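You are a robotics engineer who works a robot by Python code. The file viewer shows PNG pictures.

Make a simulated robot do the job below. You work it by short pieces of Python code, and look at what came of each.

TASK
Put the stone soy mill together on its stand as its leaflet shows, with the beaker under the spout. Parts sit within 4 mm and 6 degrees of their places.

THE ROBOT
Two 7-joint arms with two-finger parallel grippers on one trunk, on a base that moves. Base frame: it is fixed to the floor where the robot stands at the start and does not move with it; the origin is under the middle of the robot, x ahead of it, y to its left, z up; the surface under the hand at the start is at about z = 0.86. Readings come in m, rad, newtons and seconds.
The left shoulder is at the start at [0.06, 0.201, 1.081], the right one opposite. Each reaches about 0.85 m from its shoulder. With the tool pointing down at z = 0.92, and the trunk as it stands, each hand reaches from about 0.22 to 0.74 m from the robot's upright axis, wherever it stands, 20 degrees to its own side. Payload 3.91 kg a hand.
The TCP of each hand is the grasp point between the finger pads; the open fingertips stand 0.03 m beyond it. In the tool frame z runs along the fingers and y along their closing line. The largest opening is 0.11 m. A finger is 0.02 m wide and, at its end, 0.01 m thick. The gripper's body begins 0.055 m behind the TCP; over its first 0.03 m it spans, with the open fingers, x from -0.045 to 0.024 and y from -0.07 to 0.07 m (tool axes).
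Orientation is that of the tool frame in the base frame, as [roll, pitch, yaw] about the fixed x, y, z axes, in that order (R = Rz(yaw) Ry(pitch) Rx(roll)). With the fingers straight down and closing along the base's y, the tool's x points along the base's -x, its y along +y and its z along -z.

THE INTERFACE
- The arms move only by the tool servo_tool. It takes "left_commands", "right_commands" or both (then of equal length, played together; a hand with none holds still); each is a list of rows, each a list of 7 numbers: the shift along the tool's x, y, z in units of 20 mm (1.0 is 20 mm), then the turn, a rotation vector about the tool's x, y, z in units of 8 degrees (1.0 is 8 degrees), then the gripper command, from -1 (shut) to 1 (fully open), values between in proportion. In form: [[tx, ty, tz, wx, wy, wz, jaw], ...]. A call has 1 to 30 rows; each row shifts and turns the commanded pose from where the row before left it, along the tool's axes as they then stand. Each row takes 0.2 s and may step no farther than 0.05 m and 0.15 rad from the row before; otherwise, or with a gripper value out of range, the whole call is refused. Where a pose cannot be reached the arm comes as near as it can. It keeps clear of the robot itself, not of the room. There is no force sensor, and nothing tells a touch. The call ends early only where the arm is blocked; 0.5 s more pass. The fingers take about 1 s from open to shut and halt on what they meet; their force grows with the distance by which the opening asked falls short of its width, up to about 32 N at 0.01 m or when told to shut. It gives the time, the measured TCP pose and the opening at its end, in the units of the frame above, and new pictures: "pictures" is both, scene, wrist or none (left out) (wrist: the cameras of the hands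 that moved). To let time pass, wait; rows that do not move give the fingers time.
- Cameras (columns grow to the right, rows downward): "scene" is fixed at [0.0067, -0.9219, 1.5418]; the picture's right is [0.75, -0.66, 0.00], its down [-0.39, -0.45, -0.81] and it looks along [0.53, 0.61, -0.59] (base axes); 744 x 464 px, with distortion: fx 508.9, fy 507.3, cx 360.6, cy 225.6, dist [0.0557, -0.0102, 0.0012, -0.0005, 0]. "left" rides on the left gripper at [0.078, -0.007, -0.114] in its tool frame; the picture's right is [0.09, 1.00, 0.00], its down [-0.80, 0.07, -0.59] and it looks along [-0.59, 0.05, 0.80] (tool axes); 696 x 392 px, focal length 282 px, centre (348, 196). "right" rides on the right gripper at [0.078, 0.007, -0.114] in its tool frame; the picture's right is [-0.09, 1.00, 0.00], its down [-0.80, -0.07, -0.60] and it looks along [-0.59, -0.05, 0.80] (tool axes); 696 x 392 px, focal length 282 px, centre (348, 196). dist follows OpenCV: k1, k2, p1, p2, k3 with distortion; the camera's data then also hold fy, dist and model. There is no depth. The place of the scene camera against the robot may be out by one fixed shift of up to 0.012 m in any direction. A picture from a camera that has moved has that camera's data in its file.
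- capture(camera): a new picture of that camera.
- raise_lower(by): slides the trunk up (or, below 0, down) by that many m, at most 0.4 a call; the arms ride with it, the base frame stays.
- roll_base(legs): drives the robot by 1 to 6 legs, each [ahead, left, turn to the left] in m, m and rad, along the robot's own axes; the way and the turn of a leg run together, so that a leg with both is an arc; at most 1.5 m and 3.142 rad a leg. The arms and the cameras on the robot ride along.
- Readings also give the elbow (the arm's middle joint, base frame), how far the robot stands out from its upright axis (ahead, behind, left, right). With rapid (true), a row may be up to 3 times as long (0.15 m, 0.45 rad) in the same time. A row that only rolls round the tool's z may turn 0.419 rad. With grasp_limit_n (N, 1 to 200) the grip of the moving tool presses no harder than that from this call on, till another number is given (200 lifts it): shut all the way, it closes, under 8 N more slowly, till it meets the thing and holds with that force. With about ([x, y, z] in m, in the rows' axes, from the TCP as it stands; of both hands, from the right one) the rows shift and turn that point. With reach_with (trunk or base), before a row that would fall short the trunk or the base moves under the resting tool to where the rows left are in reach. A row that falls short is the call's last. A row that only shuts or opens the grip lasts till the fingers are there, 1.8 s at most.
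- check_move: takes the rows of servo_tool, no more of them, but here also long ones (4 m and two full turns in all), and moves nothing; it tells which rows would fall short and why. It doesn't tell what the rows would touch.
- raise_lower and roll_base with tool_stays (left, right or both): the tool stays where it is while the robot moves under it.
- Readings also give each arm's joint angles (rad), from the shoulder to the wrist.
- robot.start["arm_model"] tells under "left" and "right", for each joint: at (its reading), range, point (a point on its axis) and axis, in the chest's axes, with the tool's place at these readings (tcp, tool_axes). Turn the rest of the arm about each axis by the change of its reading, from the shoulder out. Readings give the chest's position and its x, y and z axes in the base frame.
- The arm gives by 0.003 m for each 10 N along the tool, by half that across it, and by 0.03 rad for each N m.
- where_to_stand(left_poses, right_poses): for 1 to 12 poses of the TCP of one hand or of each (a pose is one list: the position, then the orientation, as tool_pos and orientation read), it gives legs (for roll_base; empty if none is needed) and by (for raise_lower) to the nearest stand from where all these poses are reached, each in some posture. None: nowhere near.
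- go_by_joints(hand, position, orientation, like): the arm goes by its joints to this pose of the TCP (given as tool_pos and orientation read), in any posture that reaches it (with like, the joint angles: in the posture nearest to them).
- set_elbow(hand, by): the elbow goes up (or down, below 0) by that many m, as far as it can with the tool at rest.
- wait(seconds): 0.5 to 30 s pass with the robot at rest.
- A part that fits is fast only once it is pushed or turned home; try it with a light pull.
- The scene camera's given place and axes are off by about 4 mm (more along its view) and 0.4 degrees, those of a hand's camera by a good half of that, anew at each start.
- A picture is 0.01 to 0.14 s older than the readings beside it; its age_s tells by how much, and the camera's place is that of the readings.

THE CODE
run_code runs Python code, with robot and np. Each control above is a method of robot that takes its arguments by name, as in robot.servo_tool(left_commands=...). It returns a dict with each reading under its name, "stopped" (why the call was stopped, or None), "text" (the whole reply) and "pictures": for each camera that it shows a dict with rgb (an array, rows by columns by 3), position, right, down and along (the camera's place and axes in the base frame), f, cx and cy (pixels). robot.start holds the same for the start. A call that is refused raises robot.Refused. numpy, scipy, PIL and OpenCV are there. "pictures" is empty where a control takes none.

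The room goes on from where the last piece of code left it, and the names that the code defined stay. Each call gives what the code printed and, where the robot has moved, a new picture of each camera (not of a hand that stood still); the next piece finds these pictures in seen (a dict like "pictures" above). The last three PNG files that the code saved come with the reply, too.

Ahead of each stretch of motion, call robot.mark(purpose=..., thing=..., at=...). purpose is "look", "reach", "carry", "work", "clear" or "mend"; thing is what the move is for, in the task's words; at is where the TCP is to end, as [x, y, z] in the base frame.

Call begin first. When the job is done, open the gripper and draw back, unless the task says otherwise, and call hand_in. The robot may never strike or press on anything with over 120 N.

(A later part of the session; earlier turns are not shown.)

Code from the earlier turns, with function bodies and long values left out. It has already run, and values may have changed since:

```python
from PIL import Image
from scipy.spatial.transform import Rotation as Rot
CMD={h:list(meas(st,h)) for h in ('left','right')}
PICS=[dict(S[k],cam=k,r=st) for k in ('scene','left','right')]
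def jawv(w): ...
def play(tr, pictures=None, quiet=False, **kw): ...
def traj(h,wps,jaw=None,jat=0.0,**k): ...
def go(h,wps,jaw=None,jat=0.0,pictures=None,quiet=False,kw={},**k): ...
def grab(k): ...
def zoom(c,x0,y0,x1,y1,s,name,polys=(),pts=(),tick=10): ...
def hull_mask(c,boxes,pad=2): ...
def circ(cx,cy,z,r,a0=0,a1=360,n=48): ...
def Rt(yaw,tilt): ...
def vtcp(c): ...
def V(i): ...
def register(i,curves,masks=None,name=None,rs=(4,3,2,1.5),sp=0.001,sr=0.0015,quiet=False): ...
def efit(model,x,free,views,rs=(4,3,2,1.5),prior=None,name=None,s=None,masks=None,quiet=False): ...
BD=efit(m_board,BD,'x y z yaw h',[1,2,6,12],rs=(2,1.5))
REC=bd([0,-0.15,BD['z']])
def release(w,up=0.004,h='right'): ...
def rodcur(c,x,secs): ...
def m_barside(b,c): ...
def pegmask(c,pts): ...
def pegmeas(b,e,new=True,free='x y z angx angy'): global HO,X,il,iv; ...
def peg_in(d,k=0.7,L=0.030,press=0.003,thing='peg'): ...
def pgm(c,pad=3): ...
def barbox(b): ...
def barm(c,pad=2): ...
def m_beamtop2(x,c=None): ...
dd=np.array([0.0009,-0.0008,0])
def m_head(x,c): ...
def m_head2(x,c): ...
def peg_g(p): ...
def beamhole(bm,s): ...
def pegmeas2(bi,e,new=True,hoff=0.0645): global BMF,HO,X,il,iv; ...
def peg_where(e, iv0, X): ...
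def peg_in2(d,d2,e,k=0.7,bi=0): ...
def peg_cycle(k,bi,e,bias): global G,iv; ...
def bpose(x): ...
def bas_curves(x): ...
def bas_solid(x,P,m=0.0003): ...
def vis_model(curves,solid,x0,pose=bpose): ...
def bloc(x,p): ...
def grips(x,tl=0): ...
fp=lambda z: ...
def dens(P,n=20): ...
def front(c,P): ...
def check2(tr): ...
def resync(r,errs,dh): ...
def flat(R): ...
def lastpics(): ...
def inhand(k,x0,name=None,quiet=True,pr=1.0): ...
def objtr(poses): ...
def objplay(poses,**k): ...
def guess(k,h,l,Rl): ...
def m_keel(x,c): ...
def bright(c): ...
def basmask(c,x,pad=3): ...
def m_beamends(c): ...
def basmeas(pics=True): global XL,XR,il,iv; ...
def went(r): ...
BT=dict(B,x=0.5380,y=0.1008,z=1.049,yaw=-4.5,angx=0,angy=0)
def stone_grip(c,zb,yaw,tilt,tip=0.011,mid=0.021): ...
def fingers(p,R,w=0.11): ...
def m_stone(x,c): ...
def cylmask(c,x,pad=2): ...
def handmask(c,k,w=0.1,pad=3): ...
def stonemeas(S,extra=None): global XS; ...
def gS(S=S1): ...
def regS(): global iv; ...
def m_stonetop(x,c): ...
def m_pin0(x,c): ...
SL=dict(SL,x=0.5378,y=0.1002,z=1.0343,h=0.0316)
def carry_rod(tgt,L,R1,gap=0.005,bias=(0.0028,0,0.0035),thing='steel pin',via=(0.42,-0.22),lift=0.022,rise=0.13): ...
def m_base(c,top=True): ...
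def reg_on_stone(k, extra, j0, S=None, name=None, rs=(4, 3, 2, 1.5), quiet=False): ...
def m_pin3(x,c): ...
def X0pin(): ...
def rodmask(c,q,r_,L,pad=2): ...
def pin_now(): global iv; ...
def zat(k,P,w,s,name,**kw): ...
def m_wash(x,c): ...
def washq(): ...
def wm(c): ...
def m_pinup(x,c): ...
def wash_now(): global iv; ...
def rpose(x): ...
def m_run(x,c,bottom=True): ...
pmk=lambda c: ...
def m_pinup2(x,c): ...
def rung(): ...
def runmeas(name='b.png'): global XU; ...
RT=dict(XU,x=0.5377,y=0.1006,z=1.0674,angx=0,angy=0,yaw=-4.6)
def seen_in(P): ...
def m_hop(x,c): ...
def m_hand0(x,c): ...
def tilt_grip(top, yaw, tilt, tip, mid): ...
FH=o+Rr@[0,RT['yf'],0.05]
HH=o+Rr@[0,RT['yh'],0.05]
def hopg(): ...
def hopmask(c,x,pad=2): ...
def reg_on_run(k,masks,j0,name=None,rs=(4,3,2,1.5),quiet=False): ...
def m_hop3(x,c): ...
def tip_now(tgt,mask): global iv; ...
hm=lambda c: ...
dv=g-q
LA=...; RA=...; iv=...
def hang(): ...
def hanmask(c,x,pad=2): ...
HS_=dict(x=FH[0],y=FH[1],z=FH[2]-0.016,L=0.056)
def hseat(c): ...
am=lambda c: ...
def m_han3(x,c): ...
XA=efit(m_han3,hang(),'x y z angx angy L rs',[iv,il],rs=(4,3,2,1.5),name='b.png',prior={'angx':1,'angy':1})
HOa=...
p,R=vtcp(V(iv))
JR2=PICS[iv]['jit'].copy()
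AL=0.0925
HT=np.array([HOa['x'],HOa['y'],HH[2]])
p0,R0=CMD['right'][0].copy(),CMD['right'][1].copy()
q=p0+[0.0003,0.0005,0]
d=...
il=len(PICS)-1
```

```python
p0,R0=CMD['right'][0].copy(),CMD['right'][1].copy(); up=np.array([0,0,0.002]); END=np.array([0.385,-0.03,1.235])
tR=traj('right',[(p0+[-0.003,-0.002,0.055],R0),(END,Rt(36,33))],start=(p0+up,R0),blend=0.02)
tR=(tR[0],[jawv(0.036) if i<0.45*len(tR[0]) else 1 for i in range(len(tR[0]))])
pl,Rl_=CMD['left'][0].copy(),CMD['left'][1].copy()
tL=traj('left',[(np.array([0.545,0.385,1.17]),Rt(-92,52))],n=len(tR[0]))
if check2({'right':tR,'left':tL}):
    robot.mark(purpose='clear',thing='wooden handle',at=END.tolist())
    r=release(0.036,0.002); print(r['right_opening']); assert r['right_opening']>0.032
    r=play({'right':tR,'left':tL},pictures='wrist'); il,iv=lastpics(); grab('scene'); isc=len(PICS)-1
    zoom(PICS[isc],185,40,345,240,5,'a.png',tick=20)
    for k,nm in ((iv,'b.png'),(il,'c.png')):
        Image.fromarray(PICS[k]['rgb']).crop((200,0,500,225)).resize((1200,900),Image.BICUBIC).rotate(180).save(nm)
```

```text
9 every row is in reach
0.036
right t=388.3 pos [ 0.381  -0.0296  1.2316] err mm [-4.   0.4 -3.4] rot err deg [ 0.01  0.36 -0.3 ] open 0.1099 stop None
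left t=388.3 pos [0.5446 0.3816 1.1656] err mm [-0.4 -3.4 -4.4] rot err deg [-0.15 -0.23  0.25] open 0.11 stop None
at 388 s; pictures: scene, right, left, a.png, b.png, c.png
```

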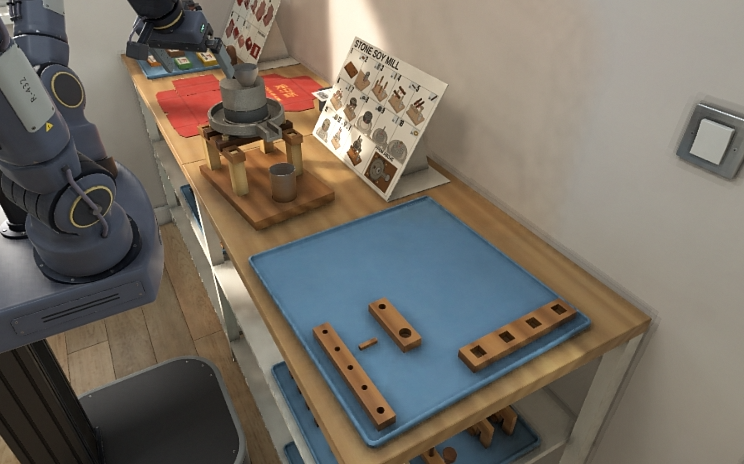

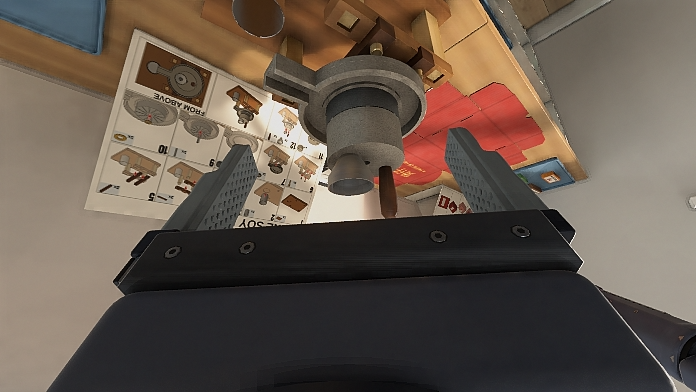

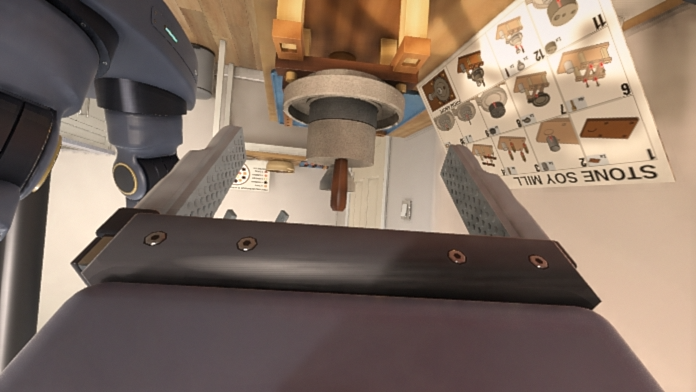

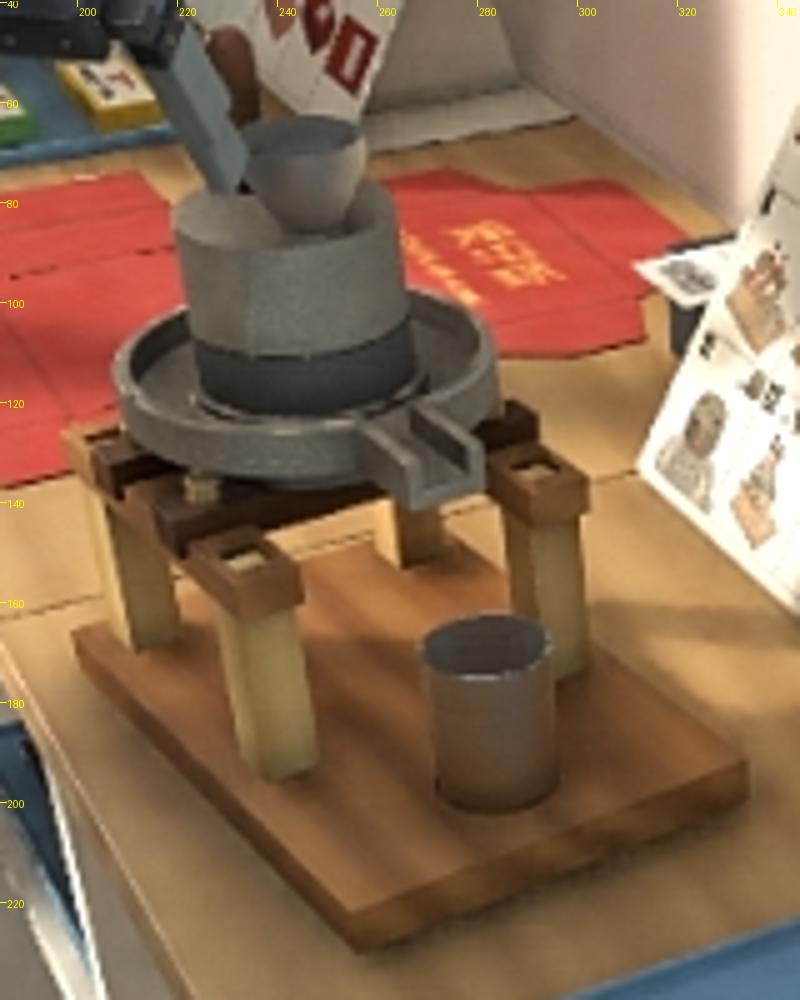

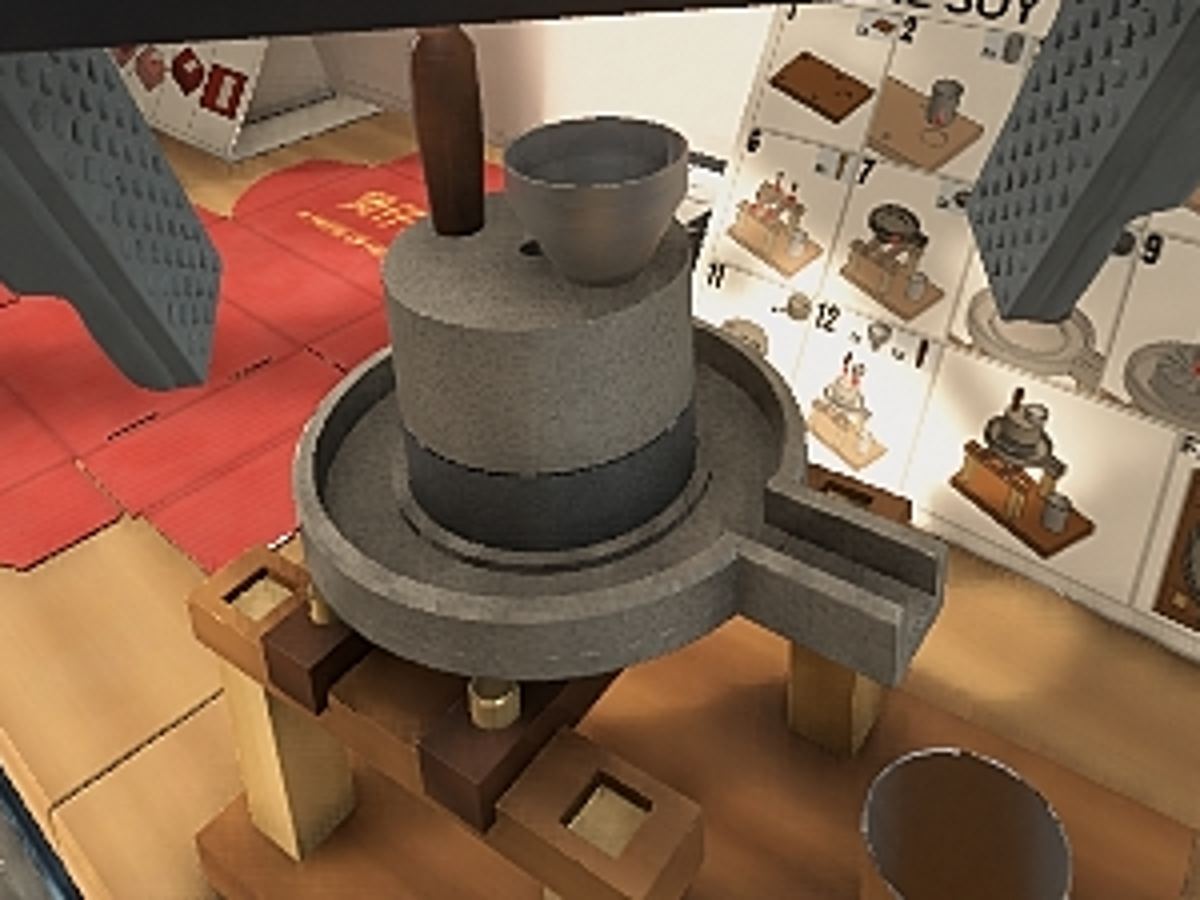

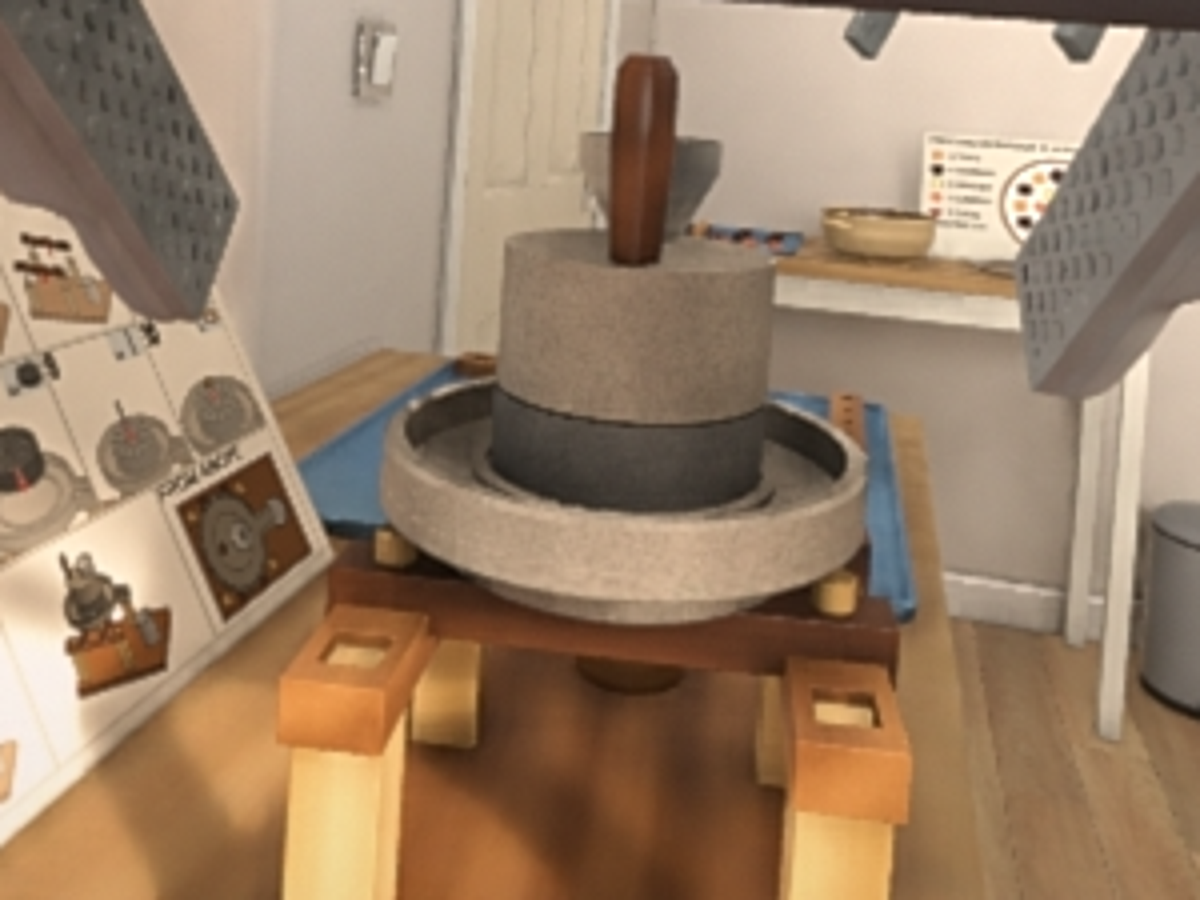

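```python
top_m=lambda c:hseat(c)|hanmask(c,dict(x=HH[0],y=HH[1],z=HH[2]-0.023,L=0.093),1)
stack=lambda c:cylmask(c,dict(SL,h=0.084),2)|top_m(c)
for k in (iv,il):
    PICS[k]['jit']=np.zeros(6); vm=vis_model(bas_curves,bas_solid,BT)
    register(k,lambda c:vm(BT,c),stack,sp=0.002,sr=0.003,rs=(4,3,2,1.5))
Rf=efit(m_run,RT,'x y z angx angy',[iv,il],rs=(3,2,1.5),masks=top_m,name='a.png')
def m_hanF(x,c): return rodcur(c,x,dict(sil=[(0.058,0.083,0.0111,12),(0.024,0.027,0.0089,4)],near=[(0.023,0.0087,60)],far=[(0.093,0.0069,50)]))
Hf=efit(m_hanF,dict(x=HH[0],y=HH[1],z=HH[2]-0.023,angx=0,angy=0),'x y z angx angy',[iv,il],rs=(3,2,1.5),name='b.png')
def m_hopF(x,c): return rodcur(c,x,dict(sil=[(0.044,0.055,0.028,8)],near=[(0.016,0.0123,60),(0.056,0.0272,70)] if c['cam']=='right' else [],far=[(0.056,0.0278,70)]))
Pf=efit(m_hopF,dict(x=FH[0],y=FH[1],z=FH[2]-0.016,angx=0,angy=0),'x y z angx angy',[iv,il],rs=(3,2,1.5),name='c.png',masks=lambda c:hanmask(c,Hf,1) if c['cam']=='left' else np.zeros(c['rgb'].shape[:2],np.uint8))
dv=np.array([Hf['x']-Pf['x'],Hf['y']-Pf['y']]); print('runner yaw',np.degrees(np.arctan2(-dv[0],dv[1])),'board',BD['yaw'])
Bk=efit(lambda x,c:[circ(x['x'],x['y'],x['z'],0.0292,n=60)],dict(x=REC[0],y=REC[1],z=0.96),'x y z',[iv,161,167],rs=(3,2,1.5)); print('recess',REC,'spout tip',bloc(BT,[0,-0.134,0]))
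grab('scene'); dd=np.abs(PICS[-1]['rgb'].astype(int)-PICS[0]['rgb'].astype(int)).sum(2)
Image.fromarray(np.clip(dd*2,0,255).astype(np.uint8)).resize((1116,696)).save('d.png')
```

```text
reg 243 right [ 1.1 -0.3 -1.8] [0.06 0.01 0.28] sd [0.41 0.45 0.39] n 372 mad 0.27
reg 244 left [-0.5 -1.1 -1.2] [-0.19 -0.09 -0.02] sd [0.79 0.35 0.48] n 201 mad 0.21
x=0.5375(0.14) y=0.1000(0.17) z=1.0676(0.07) angx=-0.4147(0.11) angy=0.0625(0.12) | n [116, 118] mad [0.19, 0.19]
x=0.5401(0.38) y=0.1350(0.46) z=1.0939(0.12) angx=1.4386(0.50) angy=-0.6171(0.38) | n [46, 60] mad [0.25, 0.28]
Traceback (most recent call last):
  File "code181", line 10, in <module>
    Pf=efit(m_hopF,dict(x=FH[0],y=FH[1],z=FH[2]-0.016,angx=0,angy=0),'x y z angx angy',[iv,il],rs=(3,2,1.5),name='c.png',masks=lambda c:hanmask(c,Hf,1) if c['cam']=='left' else np.zeros(c['rgb'].shape[:2],np.uint8))
  File "code30", line 20, in efit
    if masks: ms=[m|masks(c) for m,c in zip(ms,cams)]
                    ~~~~~^^^
  File "code181", line 10, in <lambda>
    Pf=efit(m_hopF,dict(x=FH[0],y=FH[1],z=FH[2]-0.016,angx=0,angy=0),'x y z angx angy',[iv,il],rs=(3,2,1.5),name='c.png',masks=lambda c:hanmask(c,Hf,1) if c['cam']=='left' else np.zeros(c['rgb'].shape[:2],np.uint8))
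                                                                                                                                        ~~~~~~~^^^^^^^^
  File "code177", line 4, in hanmask
    def hanmask(c,x,pad=2): return hull_mask(c,[np.r_[circ(x['x'],x['y'],x['z'],0.006,n=16),circ(x['x'],x['y'],x['z']+0.022,0.006,n=16)],np.r_[circ(x['x'],x['y'],x['z']+0.022,0.009,n=16),circ(x['x'],x['y'],x['z']+0.06,0.0115,n=16),circ(x['x'],x['y'],x['z']+x['L'],0.0115,n=24)]],pad)
                                                                                                                                                                                                                                                                 ~^^^^^
KeyError: 'L'
at 388 s; pictures: a.png, b.png
```

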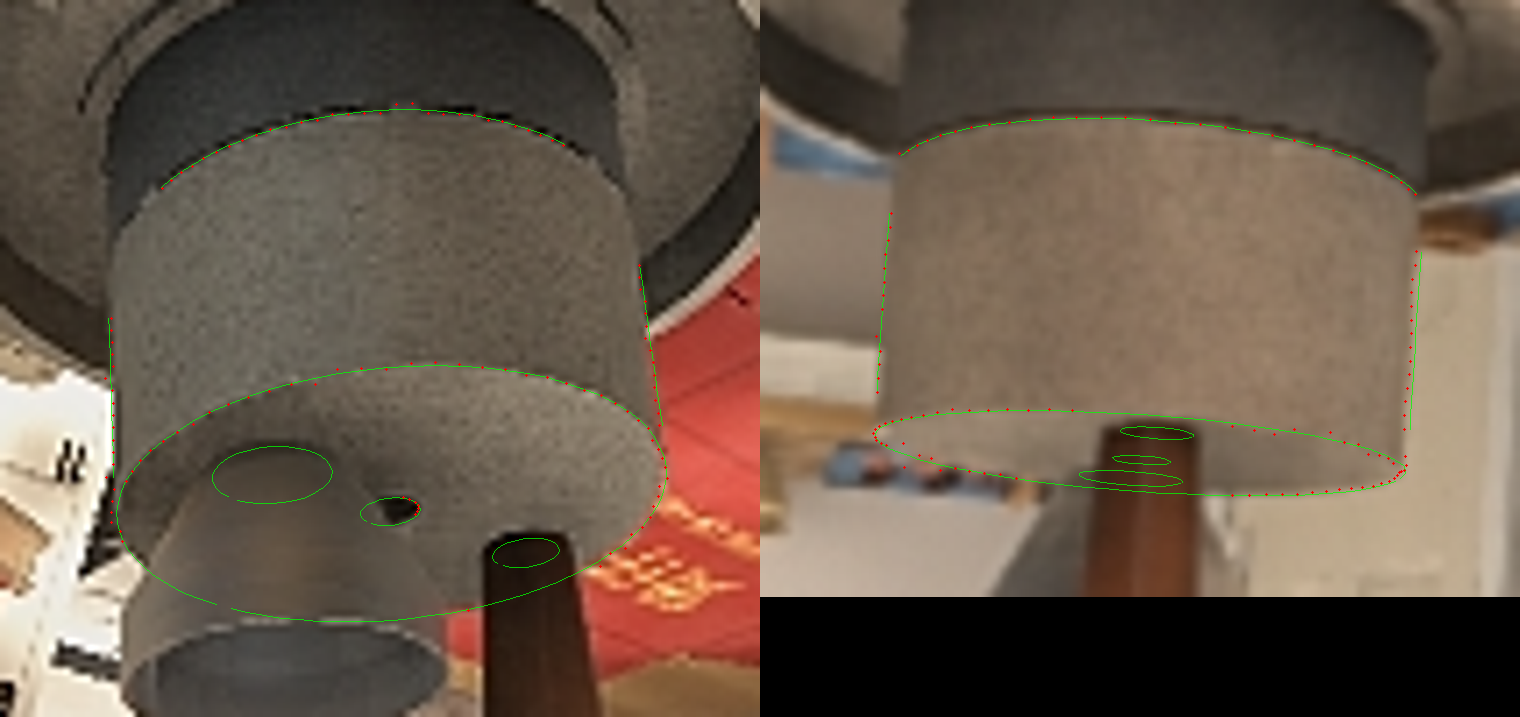

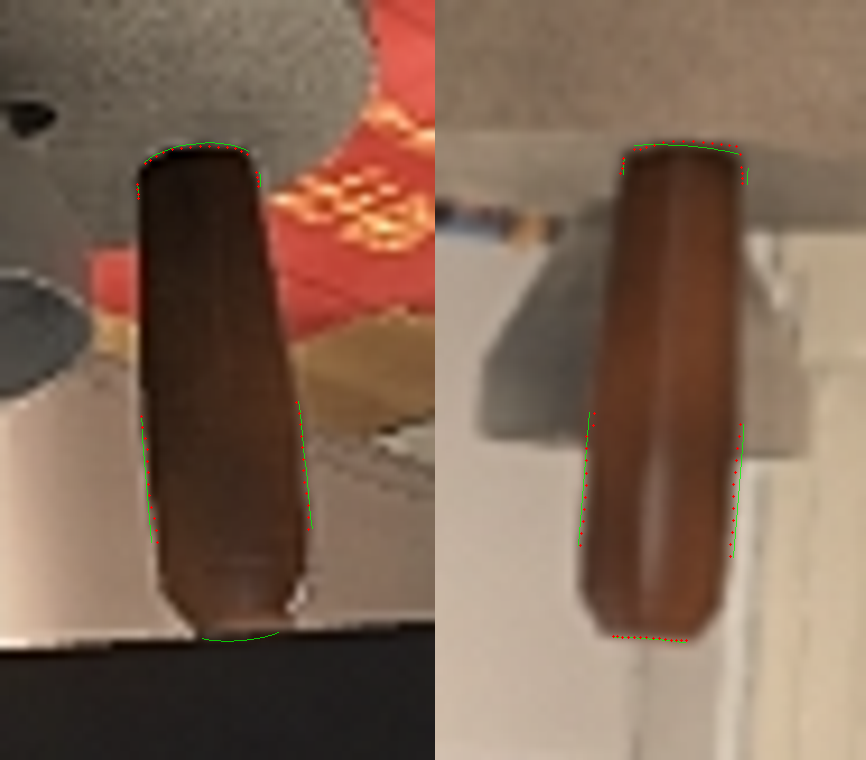

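```python
Hf['L']=0.093
Pf=efit(m_hopF,dict(x=FH[0],y=FH[1],z=FH[2]-0.016,angx=0,angy=0),'x y z angx angy',[iv,il],rs=(3,2,1.5),name='c.png',masks=lambda c:hanmask(c,Hf,1))
dv=np.array([Hf['x']-Pf['x'],Hf['y']-Pf['y']]); print('runner yaw',np.degrees(np.arctan2(-dv[0],dv[1])),'board',BD['yaw'],'feed hole',FH)
Bk=efit(lambda x,c:[circ(x['x'],x['y'],x['z'],0.0292,n=60)],dict(x=REC[0],y=REC[1],z=0.96),'x y z',[iv,161,167],rs=(3,2,1.5)); print('recess',REC,'spout tip',bloc(BT,[0,-0.134,0]))
grab('scene'); dd=np.abs(PICS[-1]['rgb'].astype(int)-PICS[0]['rgb'].astype(int)).sum(2)
Image.fromarray(np.clip(dd*2,0,255).astype(np.uint8)).resize((1116,696)).save('d.png')
```

```text
x=0.5349(0.34) y=0.0734(0.34) z=1.1013(0.15) angx=-0.7460(0.35) angy=1.1929(0.28) | n [58, 23] mad [0.16, 0.49]
runner yaw -4.797809382477528 board -4.313627669380265 feed hole [0.5355 0.0738 1.1174]
x=0.5263(0.05) y=-0.0504(0.07) z=0.9620(0.20) | n [39, 60, 60] mad [0.45, 0.34, 0.25]
recess [ 0.5268 -0.049   0.886 ] spout tip [ 0.5275 -0.0328  1.049 ]
at 388 s; pictures: c.png, d.png
```

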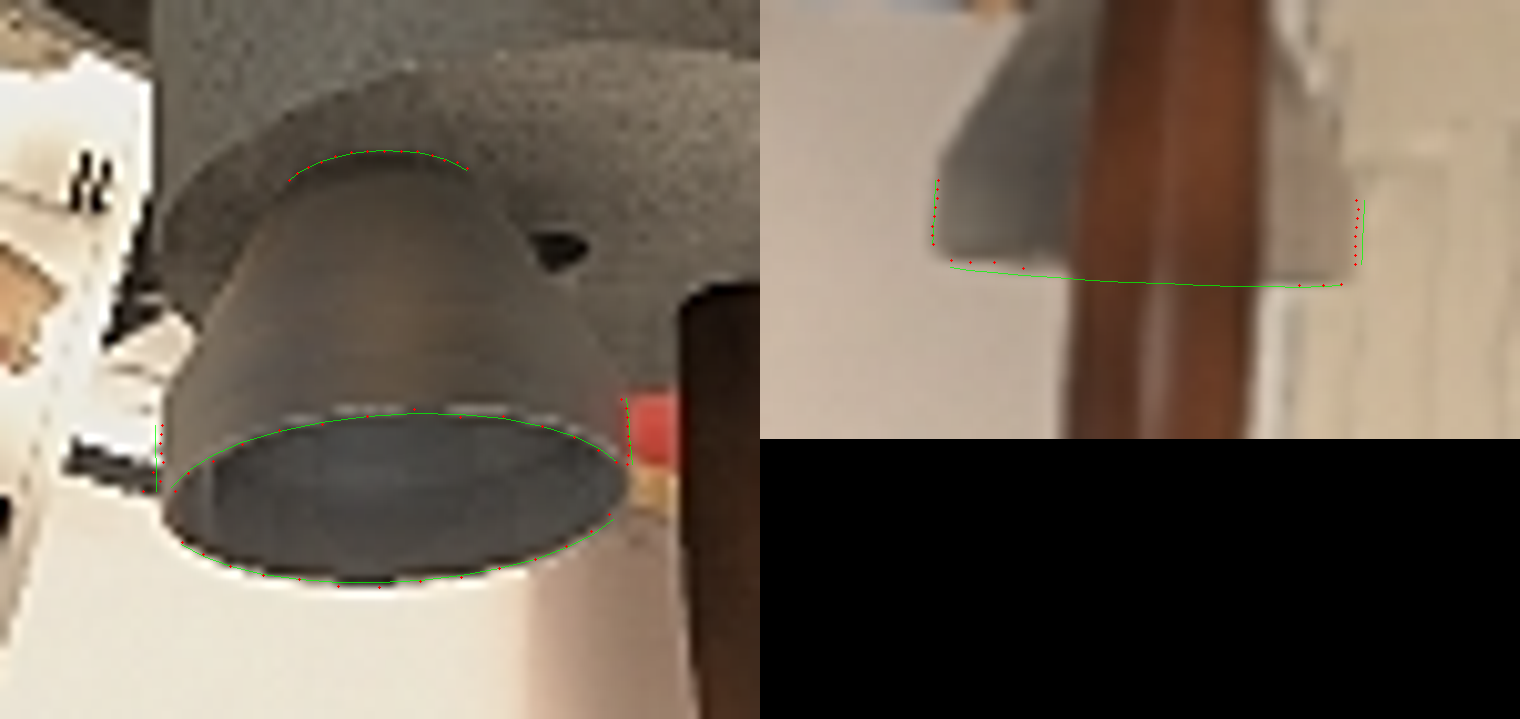

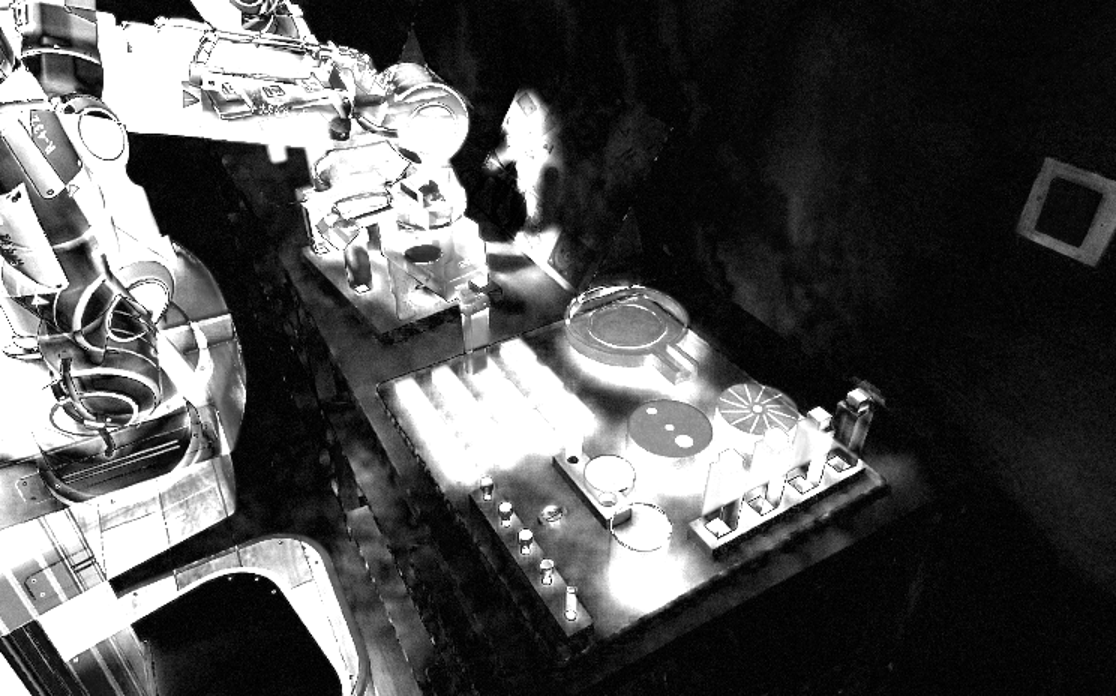

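Request:
hand_in()

```text
Handed in.
```

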